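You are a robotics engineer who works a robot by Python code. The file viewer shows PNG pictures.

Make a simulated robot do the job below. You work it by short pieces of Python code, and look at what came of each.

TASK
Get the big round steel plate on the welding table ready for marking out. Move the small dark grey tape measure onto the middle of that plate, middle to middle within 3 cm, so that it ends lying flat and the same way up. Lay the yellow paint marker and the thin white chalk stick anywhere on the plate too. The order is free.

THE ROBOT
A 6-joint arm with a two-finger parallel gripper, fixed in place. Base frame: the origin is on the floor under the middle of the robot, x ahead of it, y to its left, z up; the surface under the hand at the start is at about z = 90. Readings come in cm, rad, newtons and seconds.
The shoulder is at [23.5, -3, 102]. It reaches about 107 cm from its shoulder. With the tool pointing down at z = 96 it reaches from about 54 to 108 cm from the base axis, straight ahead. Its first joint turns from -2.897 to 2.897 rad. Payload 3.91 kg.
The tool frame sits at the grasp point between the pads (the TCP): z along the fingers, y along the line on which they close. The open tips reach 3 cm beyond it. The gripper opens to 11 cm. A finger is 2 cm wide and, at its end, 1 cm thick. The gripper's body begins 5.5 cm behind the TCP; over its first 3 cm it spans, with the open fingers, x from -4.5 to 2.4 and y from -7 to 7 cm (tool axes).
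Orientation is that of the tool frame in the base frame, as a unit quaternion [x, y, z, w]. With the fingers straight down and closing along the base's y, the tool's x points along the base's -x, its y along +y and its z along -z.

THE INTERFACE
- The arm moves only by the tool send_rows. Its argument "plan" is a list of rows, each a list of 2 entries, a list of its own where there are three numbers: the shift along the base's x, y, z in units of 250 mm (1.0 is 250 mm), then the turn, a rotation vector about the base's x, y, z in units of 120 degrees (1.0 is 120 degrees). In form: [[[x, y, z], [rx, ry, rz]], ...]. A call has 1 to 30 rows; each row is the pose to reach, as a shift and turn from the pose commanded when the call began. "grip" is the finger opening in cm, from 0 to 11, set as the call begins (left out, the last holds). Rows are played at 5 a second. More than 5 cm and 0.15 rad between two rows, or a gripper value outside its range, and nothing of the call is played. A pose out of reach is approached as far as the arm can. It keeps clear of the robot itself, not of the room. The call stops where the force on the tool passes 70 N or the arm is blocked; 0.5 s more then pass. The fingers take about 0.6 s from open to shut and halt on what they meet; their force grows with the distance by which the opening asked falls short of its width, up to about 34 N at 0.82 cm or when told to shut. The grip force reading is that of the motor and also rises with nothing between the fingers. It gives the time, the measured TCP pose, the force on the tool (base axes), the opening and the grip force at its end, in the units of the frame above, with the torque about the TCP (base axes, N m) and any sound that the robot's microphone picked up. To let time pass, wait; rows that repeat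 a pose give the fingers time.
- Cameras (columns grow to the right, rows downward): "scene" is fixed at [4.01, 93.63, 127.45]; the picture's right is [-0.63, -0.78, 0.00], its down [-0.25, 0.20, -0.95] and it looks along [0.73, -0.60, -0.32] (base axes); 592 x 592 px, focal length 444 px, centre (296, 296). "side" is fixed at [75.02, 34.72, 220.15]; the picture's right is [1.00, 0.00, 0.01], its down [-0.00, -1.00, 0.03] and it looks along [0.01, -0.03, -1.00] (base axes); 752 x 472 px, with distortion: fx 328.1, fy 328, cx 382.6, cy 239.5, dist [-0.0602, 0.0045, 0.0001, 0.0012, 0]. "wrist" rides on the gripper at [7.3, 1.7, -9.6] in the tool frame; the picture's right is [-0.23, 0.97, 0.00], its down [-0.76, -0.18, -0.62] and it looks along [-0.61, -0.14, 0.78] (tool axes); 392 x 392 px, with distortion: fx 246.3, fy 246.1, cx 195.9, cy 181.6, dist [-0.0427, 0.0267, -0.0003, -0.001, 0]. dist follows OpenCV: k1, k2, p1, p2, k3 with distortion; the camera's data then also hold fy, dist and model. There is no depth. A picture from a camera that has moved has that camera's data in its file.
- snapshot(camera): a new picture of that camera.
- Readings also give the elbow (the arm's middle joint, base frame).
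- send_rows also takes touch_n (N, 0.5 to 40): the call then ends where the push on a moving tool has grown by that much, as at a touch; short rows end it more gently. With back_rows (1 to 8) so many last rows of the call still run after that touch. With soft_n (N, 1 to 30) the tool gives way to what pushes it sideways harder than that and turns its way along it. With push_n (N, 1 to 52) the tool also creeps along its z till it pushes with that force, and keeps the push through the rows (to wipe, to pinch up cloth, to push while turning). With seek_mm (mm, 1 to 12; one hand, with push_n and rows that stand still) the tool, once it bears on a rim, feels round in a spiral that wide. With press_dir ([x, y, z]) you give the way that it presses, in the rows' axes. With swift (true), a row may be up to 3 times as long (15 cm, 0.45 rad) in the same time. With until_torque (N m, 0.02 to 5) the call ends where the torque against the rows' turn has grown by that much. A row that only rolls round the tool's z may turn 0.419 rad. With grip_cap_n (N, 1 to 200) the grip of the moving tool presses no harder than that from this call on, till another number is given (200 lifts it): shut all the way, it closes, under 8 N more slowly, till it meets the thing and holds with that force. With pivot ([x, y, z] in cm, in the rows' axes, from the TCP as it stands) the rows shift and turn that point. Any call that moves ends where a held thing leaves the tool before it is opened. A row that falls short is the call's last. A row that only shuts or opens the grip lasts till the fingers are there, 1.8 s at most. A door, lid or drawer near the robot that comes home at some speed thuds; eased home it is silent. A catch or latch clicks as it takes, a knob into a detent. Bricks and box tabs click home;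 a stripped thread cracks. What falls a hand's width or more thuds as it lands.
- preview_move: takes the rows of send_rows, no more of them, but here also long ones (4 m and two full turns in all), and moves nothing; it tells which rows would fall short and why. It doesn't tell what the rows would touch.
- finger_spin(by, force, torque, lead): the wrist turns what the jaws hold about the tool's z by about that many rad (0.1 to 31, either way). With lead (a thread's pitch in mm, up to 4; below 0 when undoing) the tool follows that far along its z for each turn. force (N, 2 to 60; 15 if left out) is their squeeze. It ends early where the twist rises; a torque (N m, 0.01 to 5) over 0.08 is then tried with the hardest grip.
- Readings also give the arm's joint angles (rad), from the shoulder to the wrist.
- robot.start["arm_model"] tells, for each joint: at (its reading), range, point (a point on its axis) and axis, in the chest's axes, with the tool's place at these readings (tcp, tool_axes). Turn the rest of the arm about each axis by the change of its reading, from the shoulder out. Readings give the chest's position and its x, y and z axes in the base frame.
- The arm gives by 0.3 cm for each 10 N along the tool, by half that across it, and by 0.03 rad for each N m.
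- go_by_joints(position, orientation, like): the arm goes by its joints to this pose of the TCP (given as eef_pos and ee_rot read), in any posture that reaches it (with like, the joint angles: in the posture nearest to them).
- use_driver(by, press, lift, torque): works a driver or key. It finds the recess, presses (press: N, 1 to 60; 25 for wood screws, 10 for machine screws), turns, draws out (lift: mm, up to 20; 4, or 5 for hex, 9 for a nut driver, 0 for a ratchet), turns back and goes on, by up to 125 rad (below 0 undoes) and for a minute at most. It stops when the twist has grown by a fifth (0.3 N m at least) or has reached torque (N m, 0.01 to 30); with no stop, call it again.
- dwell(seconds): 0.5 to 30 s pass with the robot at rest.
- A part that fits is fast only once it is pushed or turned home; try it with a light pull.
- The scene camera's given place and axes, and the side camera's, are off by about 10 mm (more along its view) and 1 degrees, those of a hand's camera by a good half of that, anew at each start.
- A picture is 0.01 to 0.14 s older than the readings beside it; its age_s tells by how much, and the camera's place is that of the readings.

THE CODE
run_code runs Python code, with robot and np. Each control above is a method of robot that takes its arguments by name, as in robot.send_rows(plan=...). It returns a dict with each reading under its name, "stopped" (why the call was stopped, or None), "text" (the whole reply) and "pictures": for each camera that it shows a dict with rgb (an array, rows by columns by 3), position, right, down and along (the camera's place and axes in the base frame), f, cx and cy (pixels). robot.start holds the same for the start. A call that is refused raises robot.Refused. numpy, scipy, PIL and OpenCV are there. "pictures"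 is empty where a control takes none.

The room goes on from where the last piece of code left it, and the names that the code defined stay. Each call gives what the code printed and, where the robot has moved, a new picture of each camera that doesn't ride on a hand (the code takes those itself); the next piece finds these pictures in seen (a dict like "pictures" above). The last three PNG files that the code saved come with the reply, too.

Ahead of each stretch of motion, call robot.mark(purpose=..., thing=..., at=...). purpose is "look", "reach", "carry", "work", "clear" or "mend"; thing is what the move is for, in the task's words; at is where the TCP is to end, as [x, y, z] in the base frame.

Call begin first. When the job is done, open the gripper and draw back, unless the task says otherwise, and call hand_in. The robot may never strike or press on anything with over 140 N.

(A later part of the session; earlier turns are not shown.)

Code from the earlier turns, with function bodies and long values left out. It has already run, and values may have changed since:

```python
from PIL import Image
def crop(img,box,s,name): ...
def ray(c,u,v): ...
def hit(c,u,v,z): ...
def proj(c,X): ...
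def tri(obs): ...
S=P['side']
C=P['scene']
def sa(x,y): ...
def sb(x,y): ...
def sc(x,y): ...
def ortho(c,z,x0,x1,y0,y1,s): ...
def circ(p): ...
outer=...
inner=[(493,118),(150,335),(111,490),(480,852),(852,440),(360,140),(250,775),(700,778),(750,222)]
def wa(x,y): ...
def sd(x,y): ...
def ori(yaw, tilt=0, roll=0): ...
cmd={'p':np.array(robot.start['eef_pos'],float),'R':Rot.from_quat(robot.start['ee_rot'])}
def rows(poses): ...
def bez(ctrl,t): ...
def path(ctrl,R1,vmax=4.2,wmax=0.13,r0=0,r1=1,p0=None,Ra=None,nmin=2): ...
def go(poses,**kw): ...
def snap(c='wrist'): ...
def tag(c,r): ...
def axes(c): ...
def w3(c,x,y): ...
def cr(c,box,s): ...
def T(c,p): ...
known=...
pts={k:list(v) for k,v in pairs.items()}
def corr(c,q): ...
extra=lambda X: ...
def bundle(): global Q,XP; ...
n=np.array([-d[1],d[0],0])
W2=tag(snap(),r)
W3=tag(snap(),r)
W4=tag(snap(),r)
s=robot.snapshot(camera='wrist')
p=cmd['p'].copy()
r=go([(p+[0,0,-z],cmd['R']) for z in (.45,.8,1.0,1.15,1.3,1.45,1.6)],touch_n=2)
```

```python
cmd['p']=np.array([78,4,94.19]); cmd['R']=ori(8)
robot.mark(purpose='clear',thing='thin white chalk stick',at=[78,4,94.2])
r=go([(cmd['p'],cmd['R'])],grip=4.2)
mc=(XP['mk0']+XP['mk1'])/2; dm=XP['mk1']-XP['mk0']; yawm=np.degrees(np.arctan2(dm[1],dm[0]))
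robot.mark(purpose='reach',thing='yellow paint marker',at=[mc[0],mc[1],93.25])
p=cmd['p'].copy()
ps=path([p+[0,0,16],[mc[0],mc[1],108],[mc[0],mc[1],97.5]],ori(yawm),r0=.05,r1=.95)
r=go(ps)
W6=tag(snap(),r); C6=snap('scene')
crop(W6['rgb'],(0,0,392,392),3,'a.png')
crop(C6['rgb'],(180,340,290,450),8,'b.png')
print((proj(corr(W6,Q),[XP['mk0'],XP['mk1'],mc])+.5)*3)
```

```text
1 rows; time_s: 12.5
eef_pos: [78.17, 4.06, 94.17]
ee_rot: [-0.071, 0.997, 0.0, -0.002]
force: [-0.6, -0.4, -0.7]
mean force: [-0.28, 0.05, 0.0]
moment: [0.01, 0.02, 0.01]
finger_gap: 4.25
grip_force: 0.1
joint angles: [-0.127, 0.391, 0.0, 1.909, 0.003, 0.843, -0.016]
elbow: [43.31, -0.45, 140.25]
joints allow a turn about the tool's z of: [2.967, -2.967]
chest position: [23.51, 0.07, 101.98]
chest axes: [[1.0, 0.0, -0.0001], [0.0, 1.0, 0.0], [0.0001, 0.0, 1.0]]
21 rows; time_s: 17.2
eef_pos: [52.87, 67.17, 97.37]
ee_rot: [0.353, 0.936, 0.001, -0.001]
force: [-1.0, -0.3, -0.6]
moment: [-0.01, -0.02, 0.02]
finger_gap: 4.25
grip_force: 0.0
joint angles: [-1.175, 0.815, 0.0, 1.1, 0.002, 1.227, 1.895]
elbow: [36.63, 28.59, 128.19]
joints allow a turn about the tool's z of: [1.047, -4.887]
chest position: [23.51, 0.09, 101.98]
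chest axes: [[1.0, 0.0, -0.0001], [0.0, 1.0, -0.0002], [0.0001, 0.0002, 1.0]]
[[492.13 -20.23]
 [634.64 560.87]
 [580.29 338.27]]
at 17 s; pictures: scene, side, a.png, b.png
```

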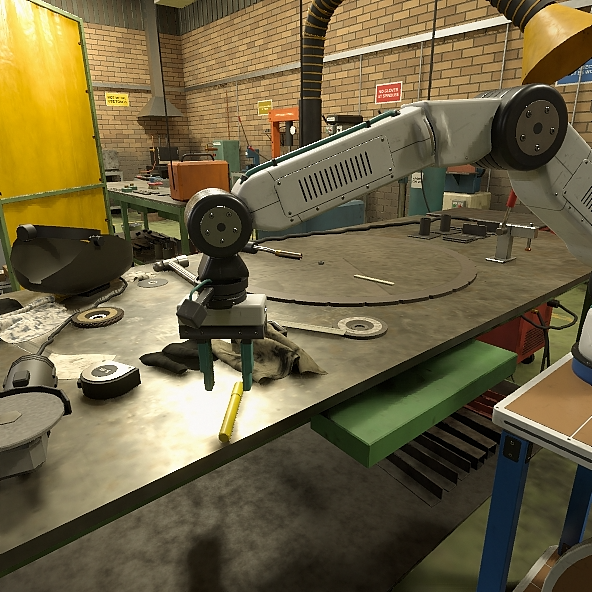

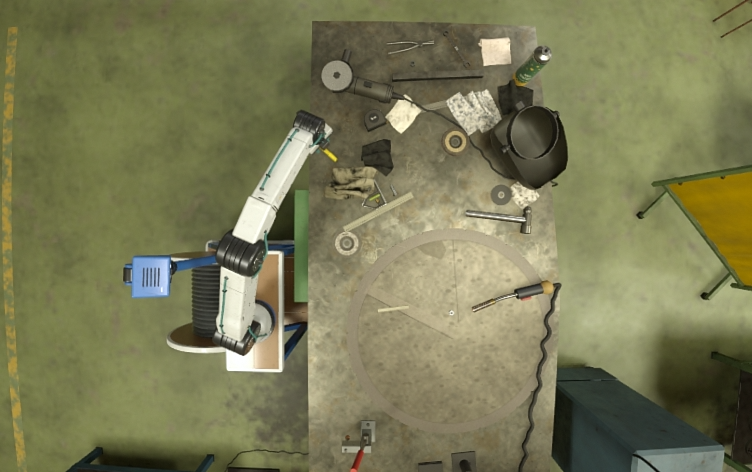

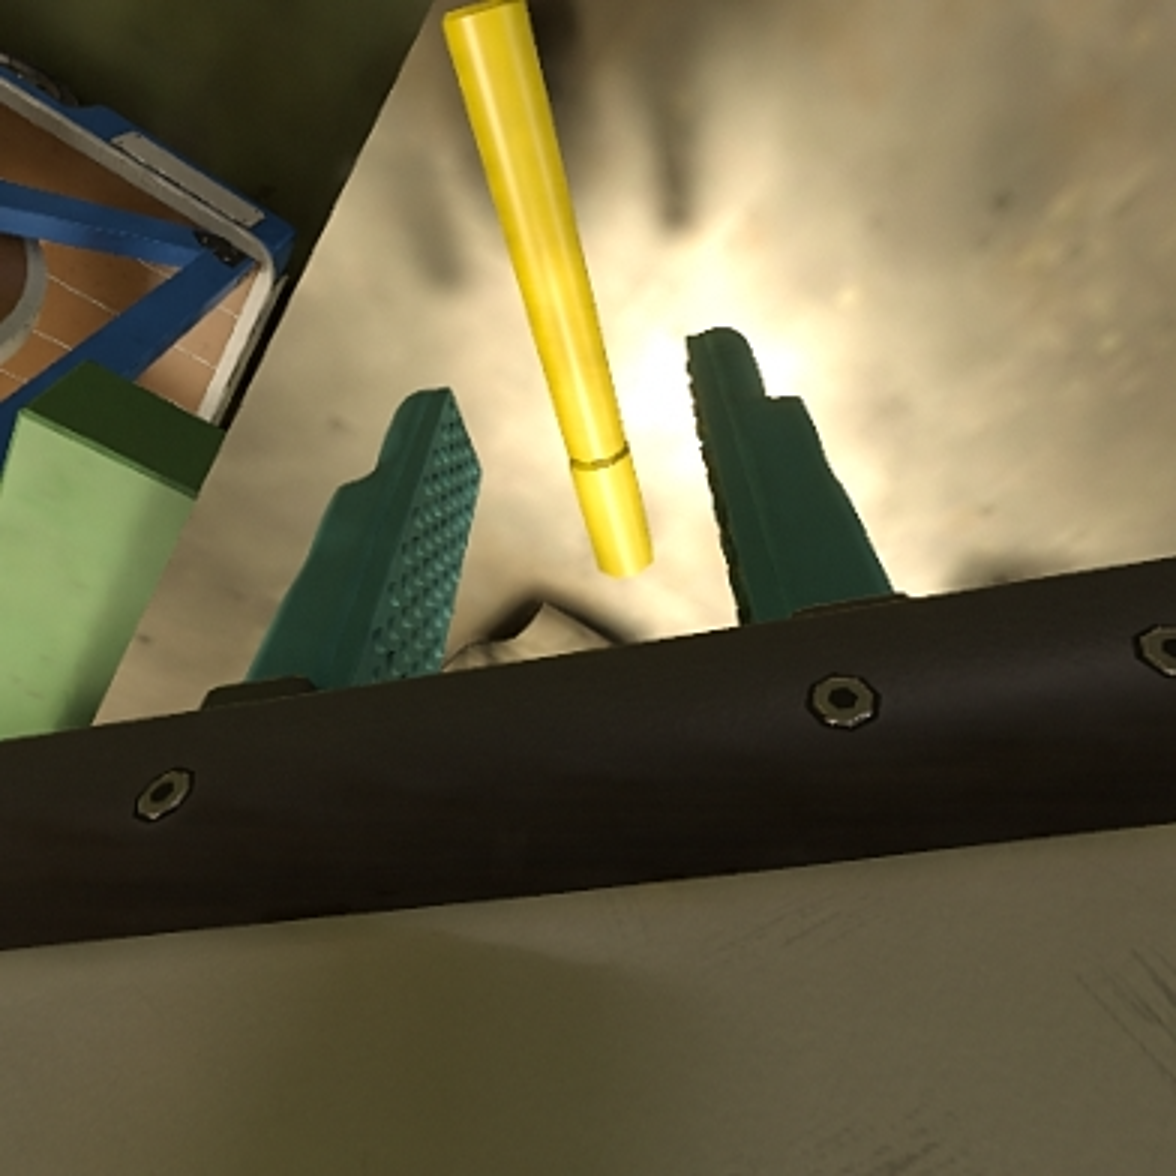

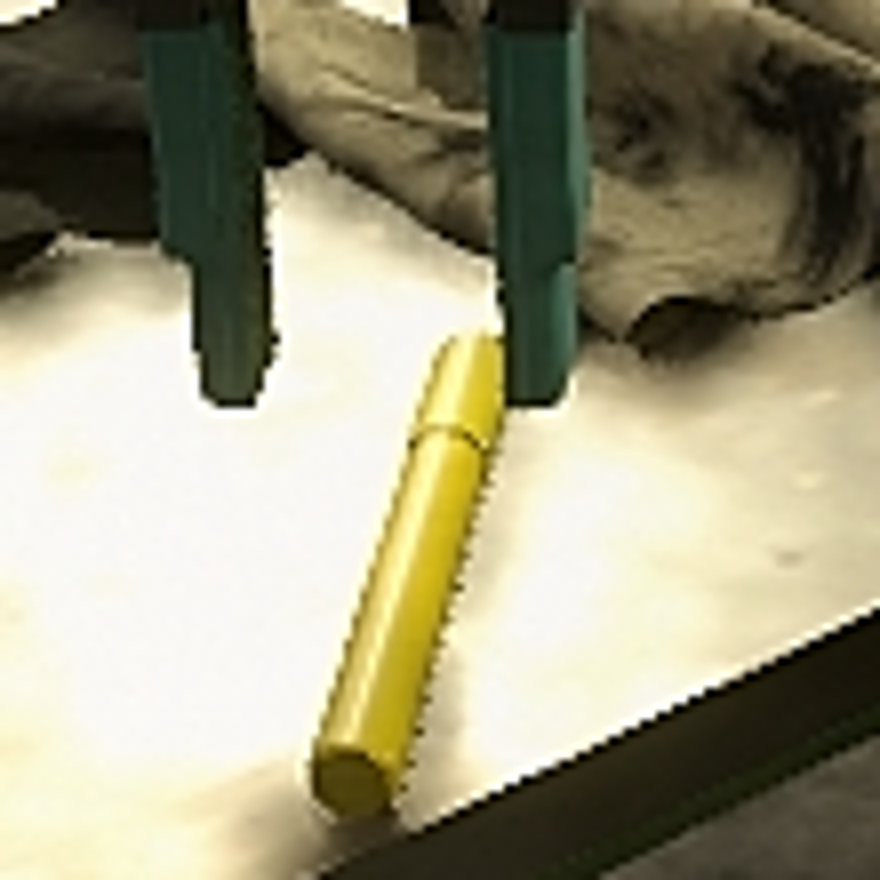

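```python
c6=corr(W6,Q)
a=hit(*w3(c6,485,10),90.85); b=hit(*w3(c6,626,566),90.85); print(a,b)
m=(a+b)/2; yawm=np.degrees(np.arctan2(*(b-a)[[1,0]])); print(m,yawm)
assert np.linalg.norm(m[:2]-mc[:2])<.8
robot.mark(purpose='reach',thing='yellow paint marker',at=[m[0],m[1],93.3])
r=go(path([[m[0],m[1],93.35]],ori(yawm),vmax=1.7))
r=go([(cmd['p'],cmd['R'])],grip=0,grip_cap_n=14)
W7=tag(snap(),r); crop(W7['rgb'],(0,0,392,392),2,'a.png')
```

```text
[48.03 71.07 90.85] [57.87 62.39 90.85]
[52.95 66.73 90.85] -41.43636621877304
4 rows; time_s: 18.5
eef_pos: [53.04, 66.79, 93.27]
ee_rot: [0.353, 0.936, 0.001, -0.001]
force: [0.3, -0.4, -0.6]
moment: [-0.01, -0.01, -0.02]
finger_gap: 4.25
grip_force: 0.1
joint angles: [-1.171, 0.843, 0.0, 1.148, 0.002, 1.15, 1.89]
elbow: [36.99, 29.05, 127.51]
joints allow a turn about the tool's z of: [1.047, -4.887]
chest position: [23.51, 0.09, 101.98]
chest axes: [[1.0, 0.0, -0.0001], [0.0, 1.0, -0.0002], [0.0001, 0.0002, 1.0]]
1 rows; time_s: 20.6
eef_pos: [53.05, 66.82, 93.26]
ee_rot: [0.353, 0.936, 0.0, -0.001]
force: [0.3, 0.3, 0.2]
mean force: [-0.05, -0.15, 0.09]
moment: [0.03, 0.01, 0.01]
finger_gap: 1.4
grip_force: 11.6
joint angles: [-1.171, 0.843, 0.0, 1.147, 0.002, 1.152, 1.89]
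elbow: [36.99, 29.05, 127.51]
joints allow a turn about the tool's z of: [1.047, -4.887]
chest position: [23.51, 0.09, 101.98]
chest axes: [[1.0, 0.0, -0.0001], [0.0, 1.0, -0.0002], [0.0001, 0.0002, 1.0]]
at 21 s; pictures: scene, side, a.png
```

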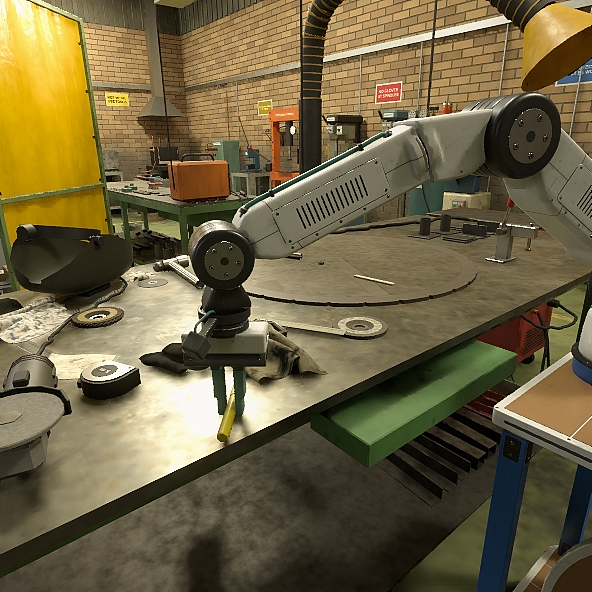

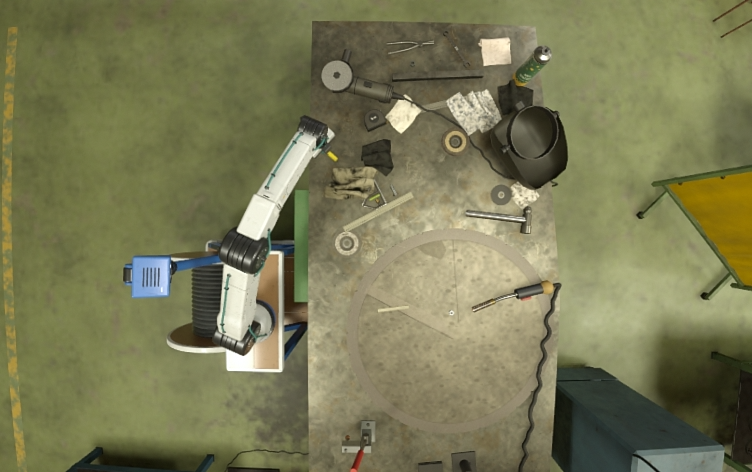

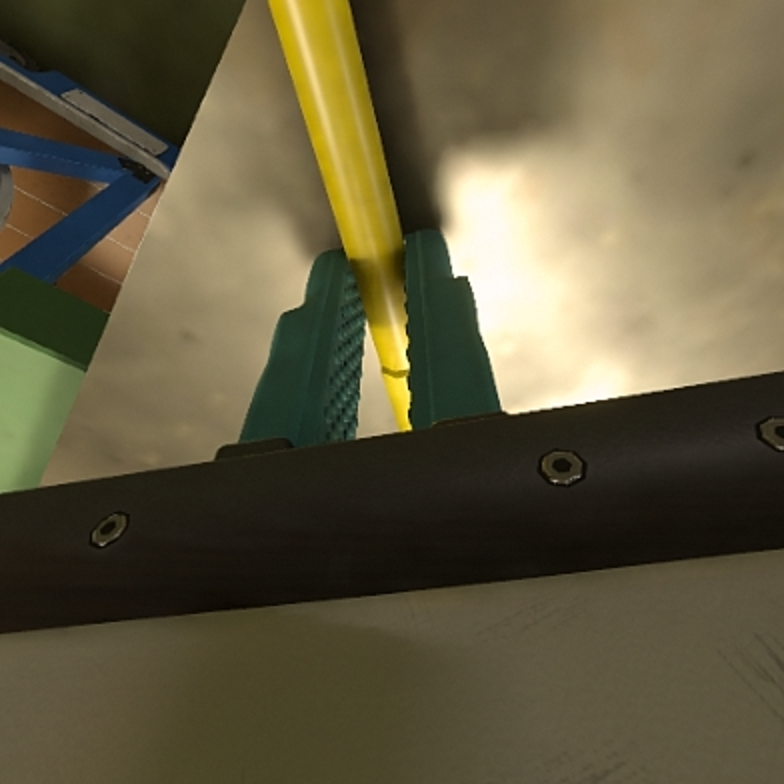

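```python
robot.mark(purpose='carry',thing='yellow paint marker',at=[88,15,94.3])
p=cmd['p'].copy()
ps=path([p+[0,0,18],[88,15,107],[88,15,95.0]],ori(-35),vmax=4.0)
r=go(ps)
p=cmd['p'].copy()
if r['stopped'] is None:
    r=go([(p+[0,0,-z],cmd['R']) for z in (.3,.5,.65,.8,.95)],touch_n=2)
W8=tag(snap(),r); C8=snap('scene'); crop(W8['rgb'],(0,0,392,392),3,'a.png')
crop(C8['rgb'],(270,220,380,310),8,'b.png')
```

```text
21 rows; time_s: 25.2
eef_pos: [87.94, 15.05, 94.94]
ee_rot: [0.303, 0.953, 0.0, -0.001]
force: [0.1, 0.5, 0.4]
moment: [-0.01, 0.0, 0.01]
finger_gap: 1.4
grip_force: 12.3
joint angles: [-0.272, 0.616, 0.0, 1.511, 0.0, 1.014, 0.888]
elbow: [50.82, 4.75, 134.52]
joints allow a turn about the tool's z of: [2.094, -3.84]
chest position: [23.51, 0.07, 101.98]
chest axes: [[1.0, 0.0, -0.0001], [0.0, 1.0, 0.0], [0.0001, 0.0, 1.0]]
5 rows; time_s: 26.8
eef_pos: [88.04, 15.1, 94.24]
ee_rot: [0.303, 0.953, 0.0, -0.001]
force: [0.5, -0.2, 1.4]
moment: [0.01, -0.01, -0.01]
finger_gap: 1.4
grip_force: 11.7
joint angles: [-0.272, 0.627, 0.0, 1.515, 0.0, 1.004, 0.888]
elbow: [50.98, 4.82, 134.32]
joints allow a turn about the tool's z of: [2.094, -3.84]
chest position: [23.51, 0.07, 101.98]
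chest axes: [[1.0, 0.0, -0.0001], [0.0, 1.0, 0.0], [0.0001, 0.0, 1.0]]
stopped in row 5: the force on the tool changed by as much as was asked; the commanded pose now lies on the row's line, as far along as the tool got
at 27 s; pictures: scene, side, a.png, b.png
```

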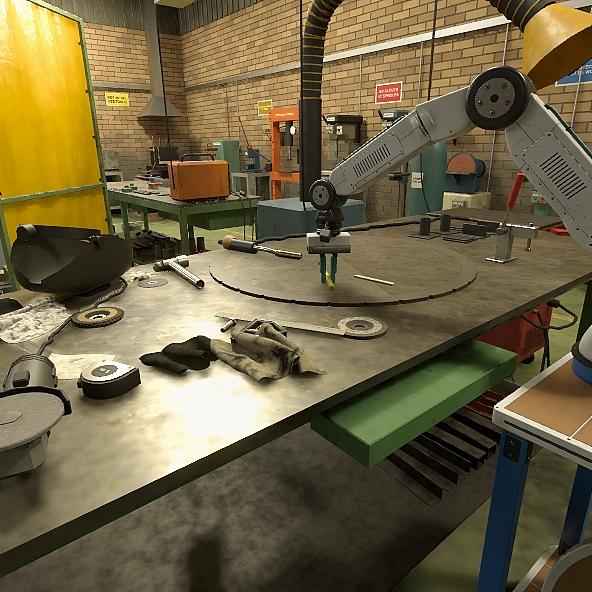

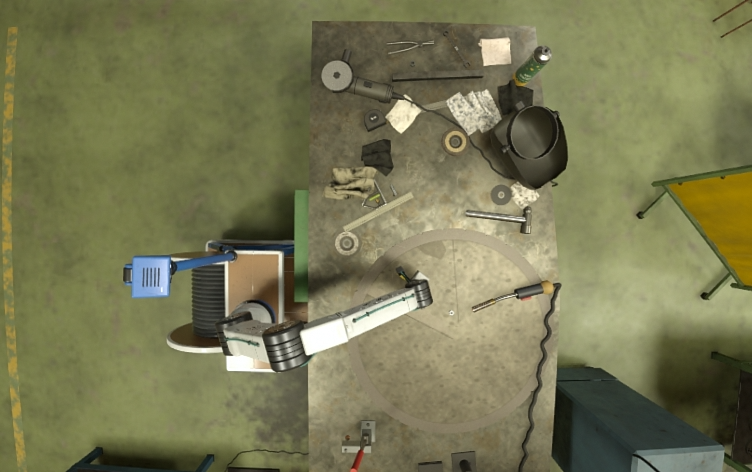

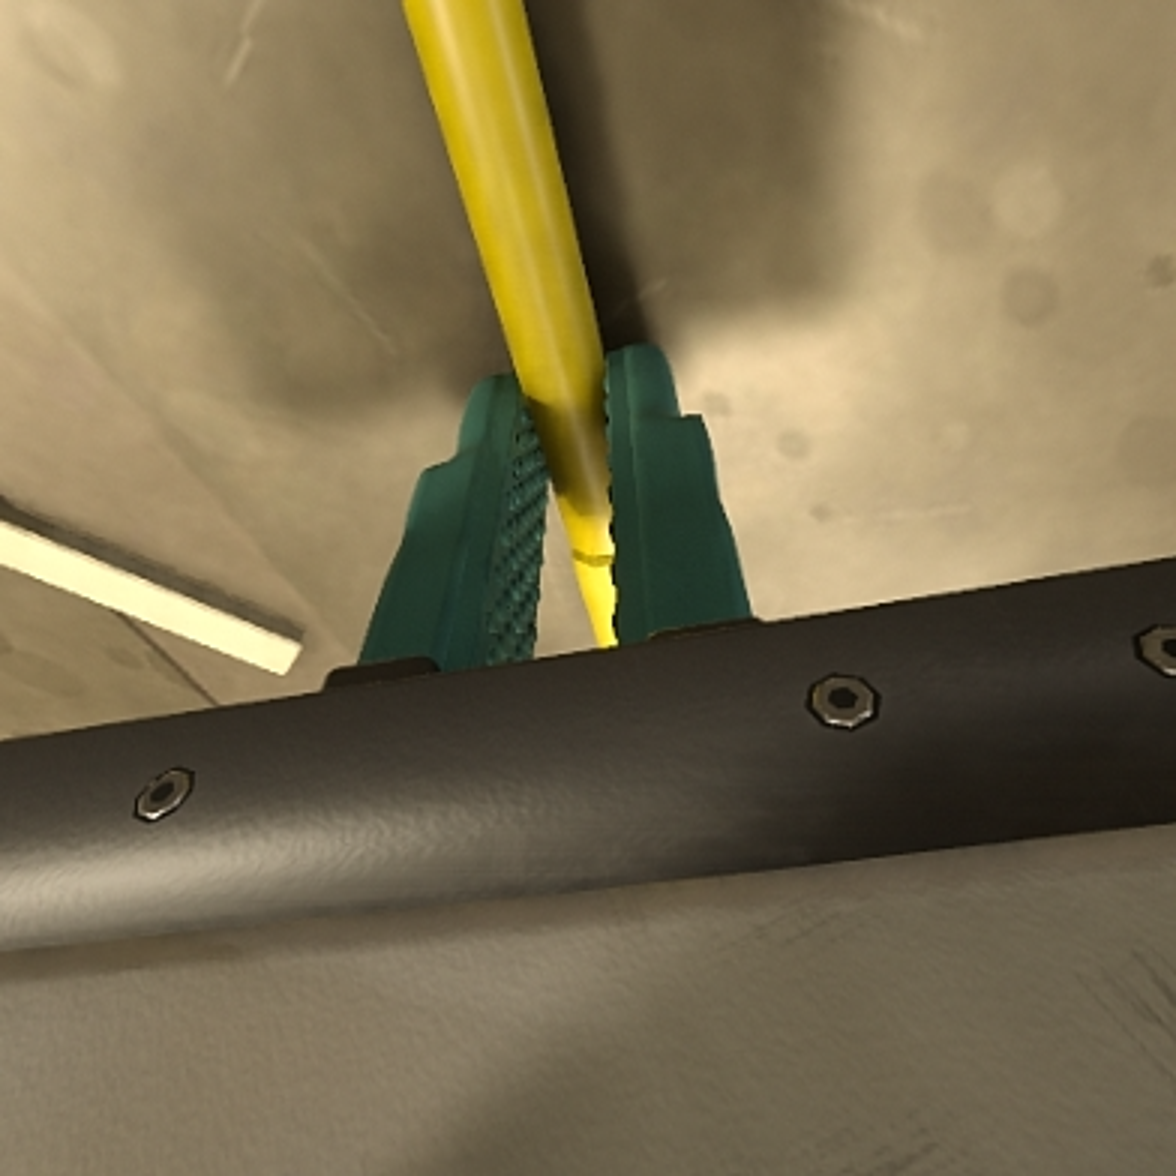

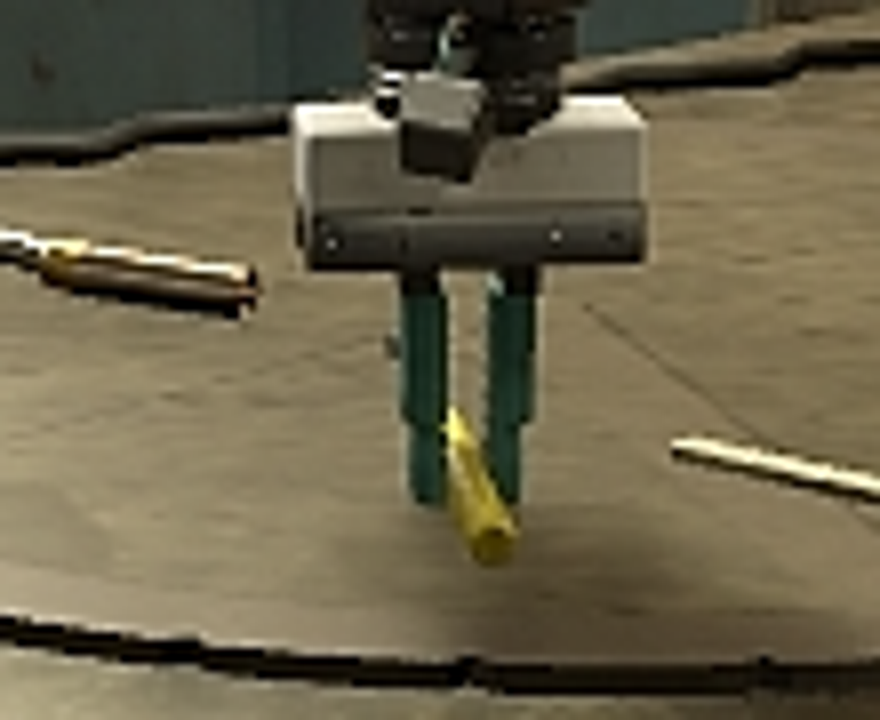

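```python
cmd['p']=np.array([88,15,94.24]); cmd['R']=ori(-35)
s6=cr(C,(180,340),8); s8=cr(C,(270,220),8)
known+=[(s6(229,406),T(W6,[1,2.6,3])),(s6(535,405),T(W6,[1,-2.6,3])),(s8(428,505),T(W8,[1,1.2,3])),(s8(505,504),T(W8,[1,-1.2,3])),
        (w3(W6,686,337),T(W6,[1,2.125,3])),(w3(W6,449,387),T(W6,[1,-2.125,3])),(w3(W6,482,470),T(W6,[-1,-2.125,3]))]
pts['mk0']=[sa(66,286),s6(352,783),w3(W6,484,3)]
pts['mk1']=[sa(220,423),w3(W6,626,562)]
w5=lambda c:cr(c,(100,40),5)
pts['ch0']+=[w5(W2)(362,197),w5(W3)(357,213)]
extra=lambda X:[(X['ch0'][2]-X['ch1'][2])/.03,(X['line0'][2]-91.03)/.08,(X['line1'][2]-91.03)/.08,(X['mk0'][2]-90.8)/.1,(X['mk1'][2]-90.85)/.1]
bundle()
Sc,Cc=corr(S,Q),corr(C,Q)
for L in (outer,inner): print(circ([hit(Sc,*sb(*p)[1:],91) for p in L])[0])
Image.fromarray(np.hstack([ortho(Sc,93.3,60,84,66,90,25),ortho(Cc,93.3,60,84,66,90,25)])).save('a.png')
tc=XP['tape']
for yaw,tilt in [(26,20),(26,24),(26,27),(26,30),(26,33)]:
    R=ori(yaw,tilt); tcp=np.array([tc[0],tc[1],91.6])-R.apply([0,0,2.0])
    r=robot.preview_move(plan=rows([([72,60,105],R),(tcp+[-3,-1.5,6],R),(tcp,R),(tcp+[0,-1,5],R)]))
    w=tcp-R.apply([0,0,20.5]); print(yaw,tilt,tcp,np.linalg.norm(w-[23.5,-3,102]),r['text'])
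```

```text
[[-0.89  1.15 -0.38 -0.25 -0.13  1.03]
 [-0.35 -0.47  0.44  0.03  0.13 -0.84]
 [ 0.35  1.54  1.13  0.42  0.28 -0.54]] rms 0.715667575228008
nut [103.82   3.05  91.57] +- [0.3  0.28 0.23] [0.39 0.31]
tape [72.13 78.48 93.1 ] +- [0.22 0.13 0.16] [0.27 0.11]
mk0 [47.92 71.21 90.72] +- [0.05 0.05 0.08] [0.63 0.45 0.56]
mk1 [57.8  62.5  90.81] +- [0.1  0.1  0.09] [0.41 0.34]
ch0 [56.62 37.67 90.62] +- [0.05 0.04 0.09] [0.49 0.48 0.88 0.38 1.15]
ch1 [68.26 41.5  90.62] +- [0.12 0.09 0.09] [0.35 0.58 0.76]
torch [112.07   4.27  92.42] +- [0.33 0.28 0.24] [0.29 0.24]
ham [109.25  42.26  91.32] +- [0.28 0.2  0.22] [0.08 0.06]
ruleend [87.91 49.67 90.36] +- [0.24 0.18 0.18] [0.67 0.36]
hole [62.37 29.99 90.22] +- [0.1  0.11 0.13] [0.52 0.3  0.14 0.64]
rule0 [60.79 36.49 90.85] +- [0.1  0.08 0.13] [0.32 0.74 0.96]
rule1 [61.88 34.39 90.96] +- [0.11 0.09 0.14] [0.67 0.46 0.22]
line0 [70.27 10.11 91.02] +- [0.16 0.15 0.07] [0.62 0.68 0.22]
line1 [105.01  -7.73  91.05] +- [0.29 0.28 0.08] [0.09 0.23]
[104.45  -5.54  41.83]
[104.35  -5.47  37.47]
26 20 [71.51 78.18 93.48] 89.19612056963503 would fall short: row 2, 3, 4 (row 2: the arm is stretched; short by 1.5 cm and 0.0 rad; no clear posture reaches the last pose from here; it does with the tool turned by [0.471, -0.175, 0.122] rad about the base axes)
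26 24 [71.4  78.12 93.43] 87.95951466934098 would fall short: row 3, 4 (row 3: the arm is stretched; short by 6.1 cm and 0.0 rad; no clear posture reaches the last pose from here; it does with the tool turned by [0.471, -0.192, 0.157] rad about the base axes)
26 27 [71.31 78.08 93.38] 87.05475597356407 would fall short: row 3, 4 (row 3: the arm is stretched; short by 2.5 cm and 0.0 rad; no clear posture reaches the last pose from here; it does with the tool turned by [0.454, -0.192, 0.175] rad about the base axes)
26 30 [71.23 78.04 93.33] 86.17293864462249 every row is in reach
26 33 [71.15 78.   93.28] 85.31722782242687 every row is in reach
at 27 s; pictures: scene, side, a.png
```

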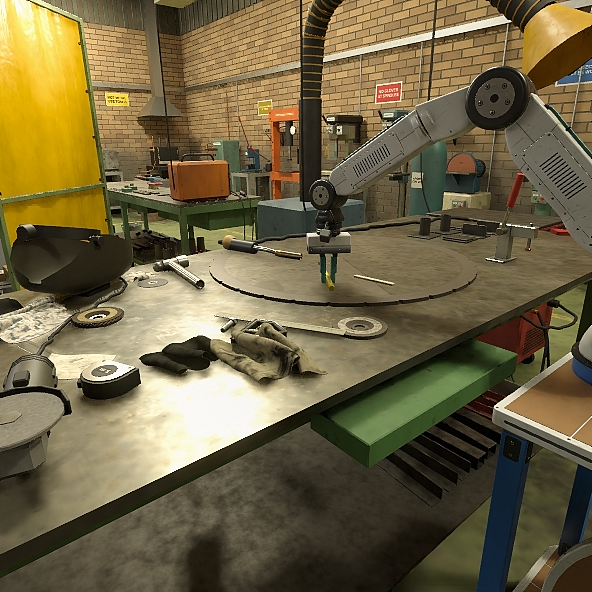

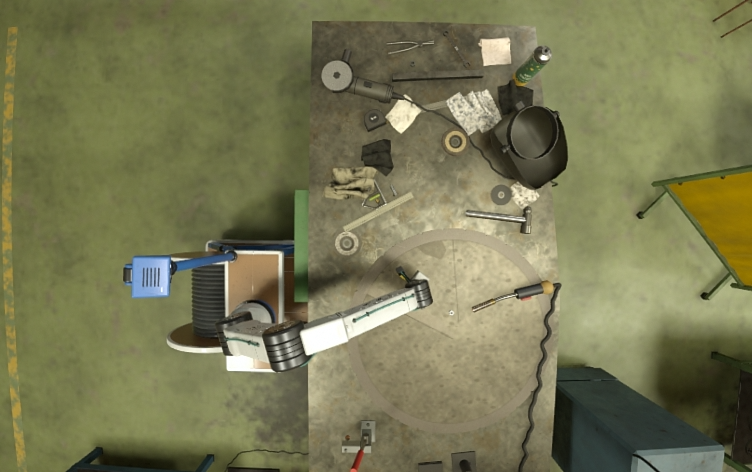

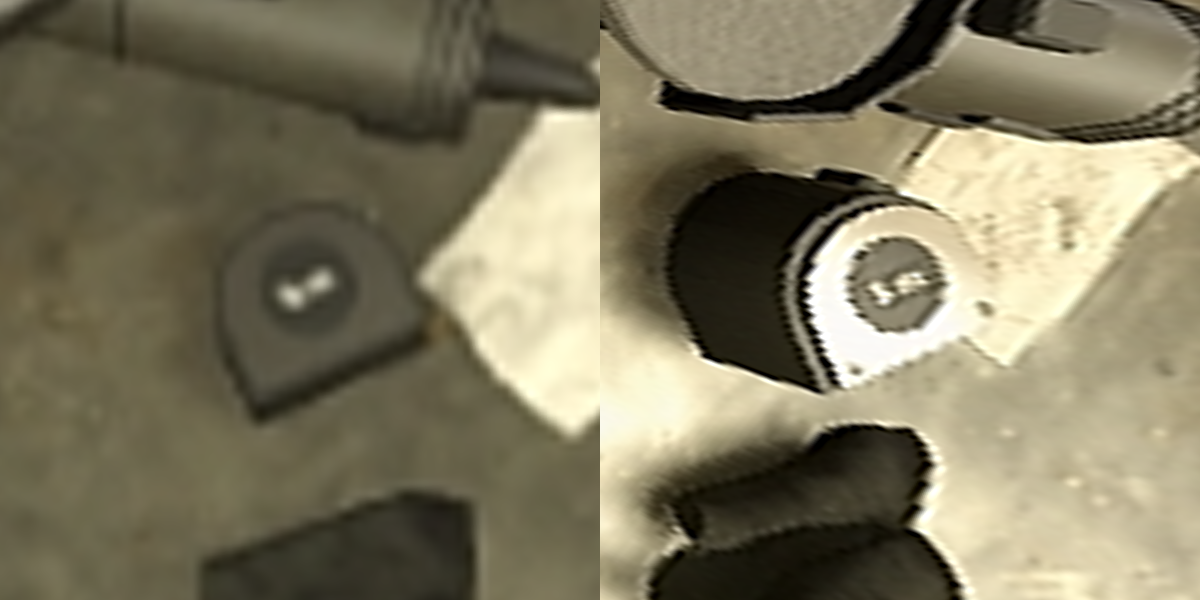

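```python
Rt=ori(26,36); tc=np.array([72.3,78.3,91.6]); tg=tc-Rt.apply([0,0,2.2]); pre=tg+np.array([-3.3,-1.6,6.3])
p=cmd['p'].copy()
ps=path([p+[0,0,17],pre+[-5,-3,10],pre],Rt,r0=.05,r1=.92)
print(tg,np.array([a for a,b in ps]))
pv=robot.preview_move(plan=rows(ps)); print(pv['text'])
if 'every row' in pv['text']:
    robot.mark(purpose='clear',thing='yellow paint marker',at=p.tolist())
    r=go([(cmd['p'],cmd['R'])],grip=3.5)
    robot.mark(purpose='reach',thing='small dark grey tape measure',at=tg.tolist())
    r=go(ps,grip=9.8)
    W9=tag(snap(),r); C9=snap('scene'); crop(W9['rgb'],(0,0,392,392),3,'a.png')
    crop(C9['rgb'],(0,230,280,450),4,'b.png')
    Image.fromarray(ortho(corr(W9,Q),93.1,62,82,68,88,40)).save('c.png')
```

```text
[71.14 77.73 93.38] [[ 87.98  15.04  95.04]
 [ 87.73  15.63  97.15]
 [ 86.94  17.48  99.74]
 [ 85.7   20.42 101.93]
 [ 84.3   23.77 103.53]
 [ 82.85  27.28 104.7 ]
 [ 81.38  30.87 105.58]
 [ 79.92  34.51 106.22]
 [ 78.46  38.19 106.67]
 [ 77.02  41.88 106.97]
 [ 75.61  45.59 107.12]
 [ 74.22  49.32 107.12]
 [ 72.87  53.06 107.  ]
 [ 71.56  56.8  106.72]
 [ 70.32  60.56 106.28]
 [ 69.17  64.31 105.65]
 [ 68.15  68.05 104.76]
 [ 67.41  71.62 103.5 ]
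 [ 67.19  74.45 101.89]
 [ 67.56  75.86 100.31]
 [ 67.84  76.13  99.68]]
every row is in reach
1 rows; time_s: 27.5
eef_pos: [87.99, 15.06, 94.04]
ee_rot: [0.303, 0.953, 0.0, -0.001]
force: [0.3, 0.5, -0.3]
mean force: [0.03, 0.12, 0.22]
moment: [0.04, 0.01, 0.03]
finger_gap: 3.51
grip_force: 0.1
joint angles: [-0.274, 0.625, 0.0, 1.517, 0.0, 1.002, 0.89]
elbow: [50.98, 4.82, 134.32]
joints allow a turn about the tool's z of: [2.094, -3.84]
chest position: [23.51, 0.07, 101.98]
chest axes: [[1.0, 0.0, -0.0001], [0.0, 1.0, 0.0], [0.0001, 0.0, 1.0]]
21 rows; time_s: 32.2
eef_pos: [67.65, 76.26, 99.76]
ee_rot: [-0.215, 0.927, 0.07, 0.3]
force: [-0.1, 0.5, 0.0]
moment: [-0.01, 0.06, 0.02]
finger_gap: 9.82
grip_force: 0.0
joint angles: [-1.147, 0.993, 0.0, 0.806, -0.497, 0.895, 0.916]
elbow: [39.32, 31.73, 122.06]
joints allow a turn about the tool's z of: [2.094, -3.84]
chest position: [23.51, 0.09, 101.98]
chest axes: [[1.0, 0.0, -0.0001], [0.0, 1.0, -0.0002], [0.0001, 0.0002, 1.0]]
at 32 s; pictures: scene, side, a.png, b.png, c.png
```

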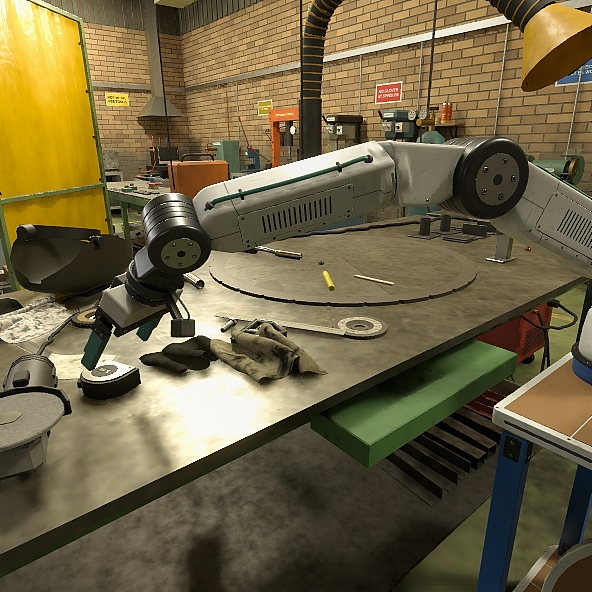

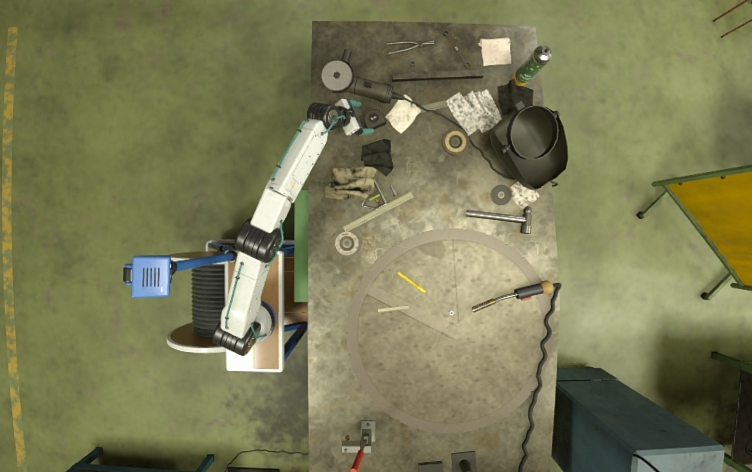

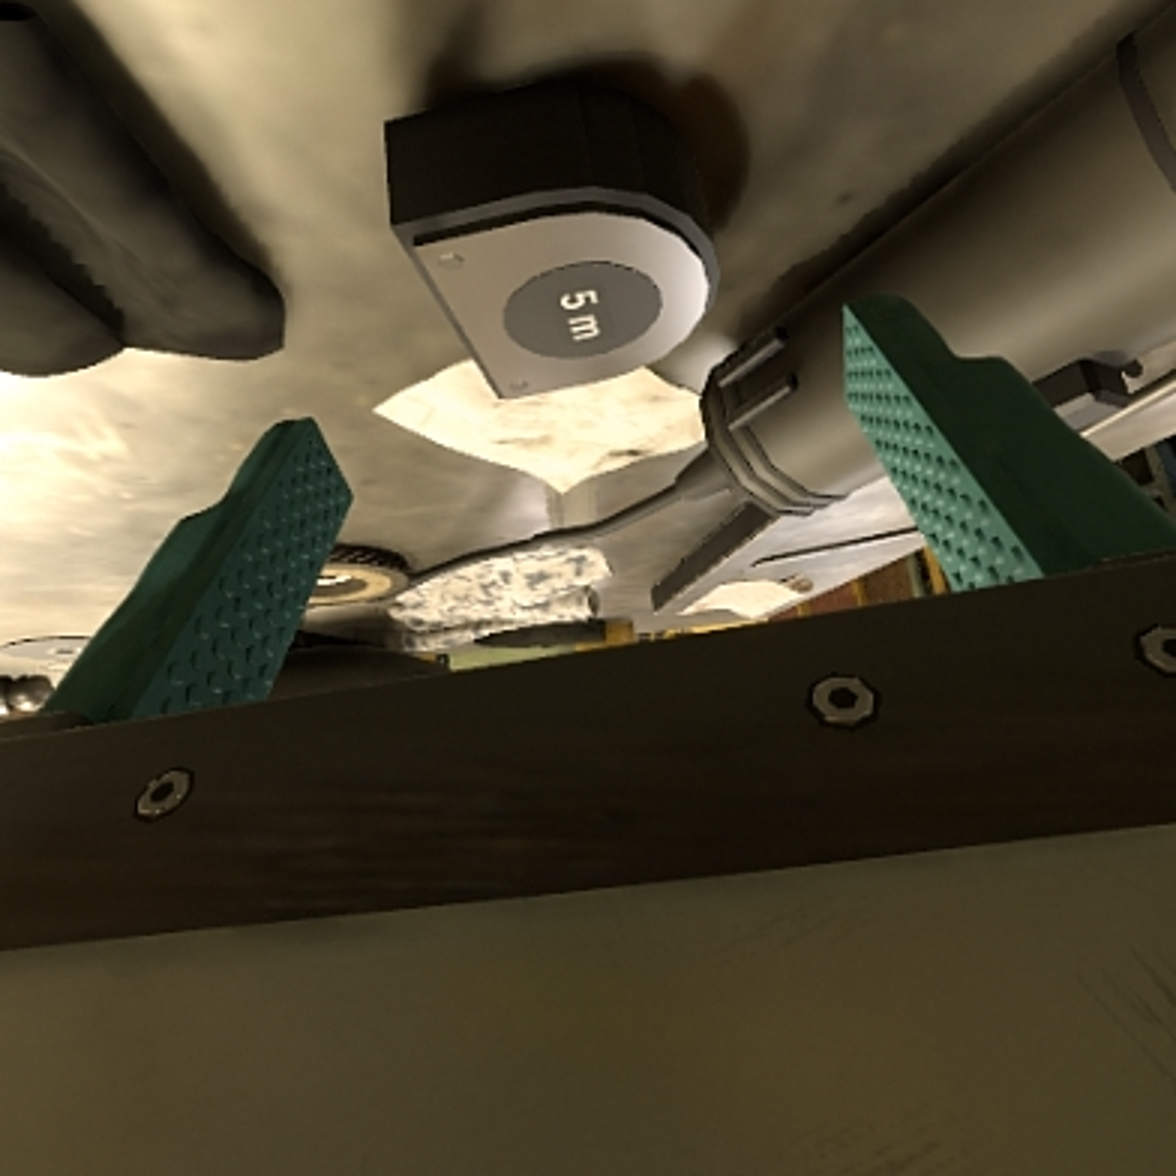

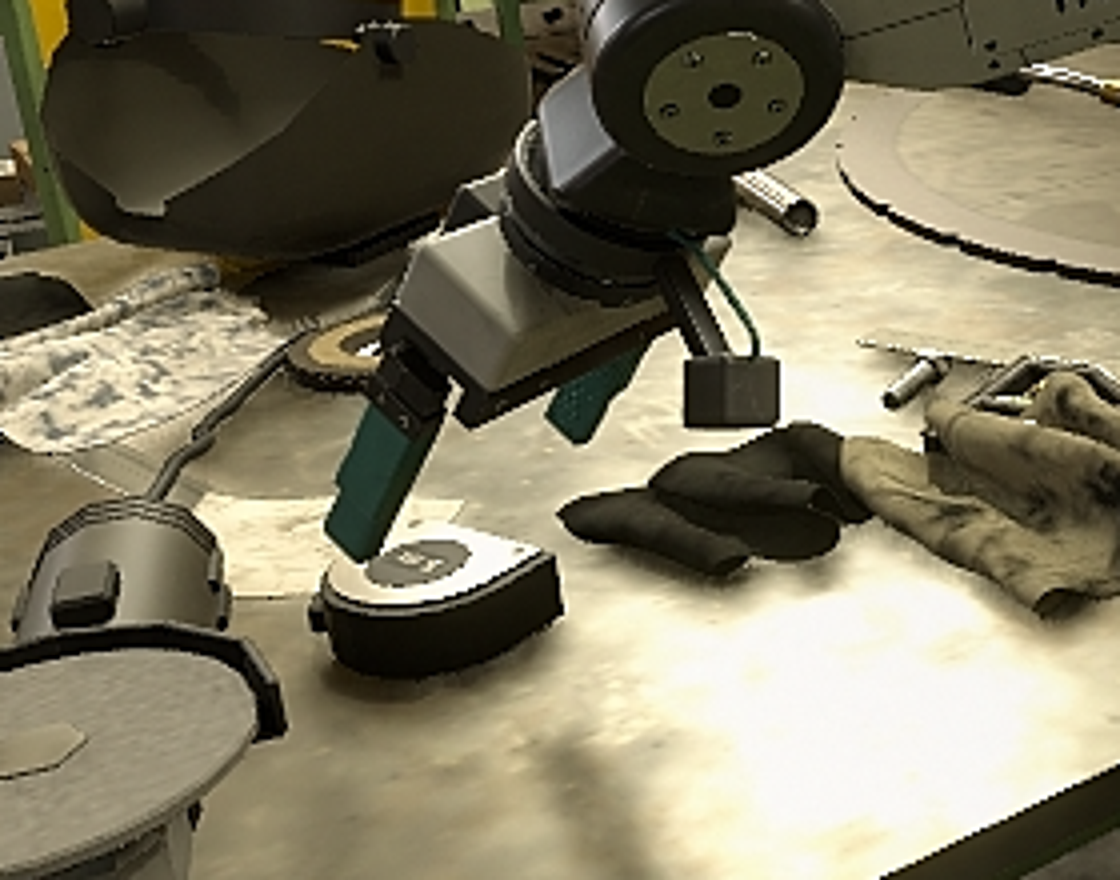

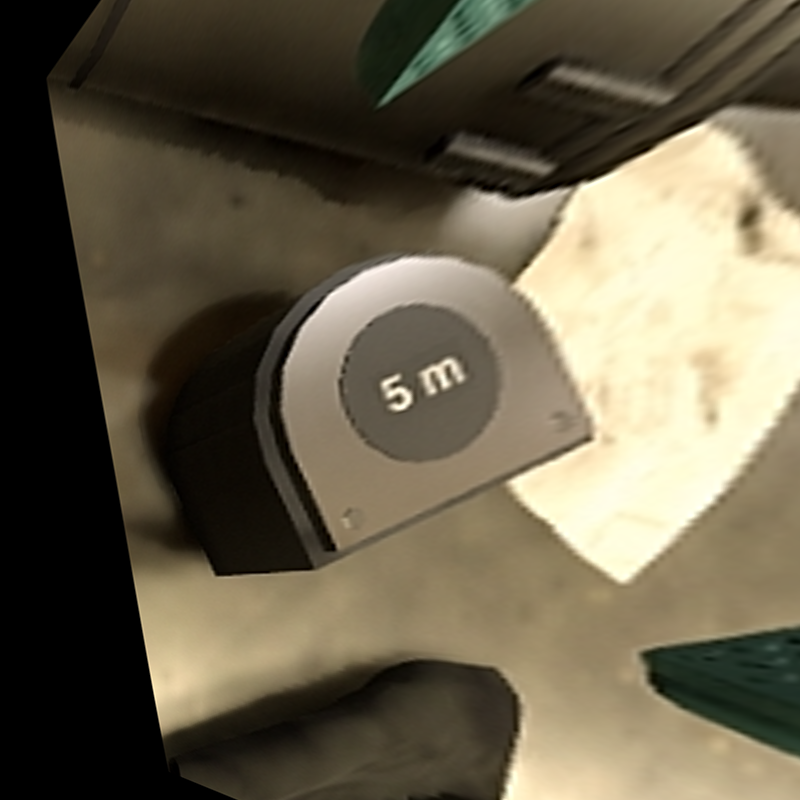

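```python
Rt=ori(24,36); tc=np.array([72.4,78.25,91.6]); tg=tc-Rt.apply([0,0,2.2])+[.15,.05,.05]
ps=path([tg],Rt,vmax=2.0)
pv=robot.preview_move(plan=rows(ps)); print(pv['text'])
if 'every row' in pv['text']:
    robot.mark(purpose='reach',thing='small dark grey tape measure',at=tg.tolist())
    r=go(ps)
    if r['stopped'] is None and np.linalg.norm(r['force'])<3 and np.linalg.norm(np.array(r['eef_pos'])-tg)<.5:
        r=go([(cmd['p'],cmd['R'])],grip=0,grip_cap_n=28)
    W10=tag(snap(),r); C10=snap('scene'); S10=snap('side'); crop(W10['rgb'],(0,0,392,392),3,'a.png')
    crop(C10['rgb'],(0,230,280,450),4,'b.png'); crop(S10['rgb'],(310,60,420,170),7,'c.png')
```

```text
every row is in reach
6 rows; time_s: 33.8
eef_pos: [71.48, 77.91, 93.47]
ee_rot: [-0.196, 0.931, 0.063, 0.3]
force: [0.6, -0.1, -0.6]
moment: [0.0, 0.01, -0.02]
finger_gap: 9.82
grip_force: 0.0
joint angles: [-1.117, 1.194, 0.0, 0.562, -0.482, 0.942, 0.901]
elbow: [41.82, 34.47, 114.02]
joints allow a turn about the tool's z of: [2.094, -3.84]
chest position: [23.51, 0.09, 101.98]
chest axes: [[1.0, 0.0, -0.0001], [0.0, 1.0, -0.0002], [0.0001, 0.0002, 1.0]]
1 rows; time_s: 35.7
eef_pos: [71.47, 77.89, 93.44]
ee_rot: [-0.196, 0.931, 0.064, 0.301]
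force: [0.4, 0.6, 0.0]
mean force: [-0.09, 0.07, 0.29]
moment: [-0.04, -0.06, -0.05]
finger_gap: 6.81
grip_force: 26.8
joint angles: [-1.119, 1.189, 0.0, 0.576, -0.489, 0.932, 0.908]
elbow: [41.59, 34.37, 114.29]
joints allow a turn about the tool's z of: [2.094, -3.84]
chest position: [23.51, 0.09, 101.98]
chest axes: [[1.0, 0.0, -0.0001], [0.0, 1.0, -0.0002], [0.0001, 0.0002, 1.0]]
at 36 s; pictures: scene, side, a.png, b.png, c.png
```

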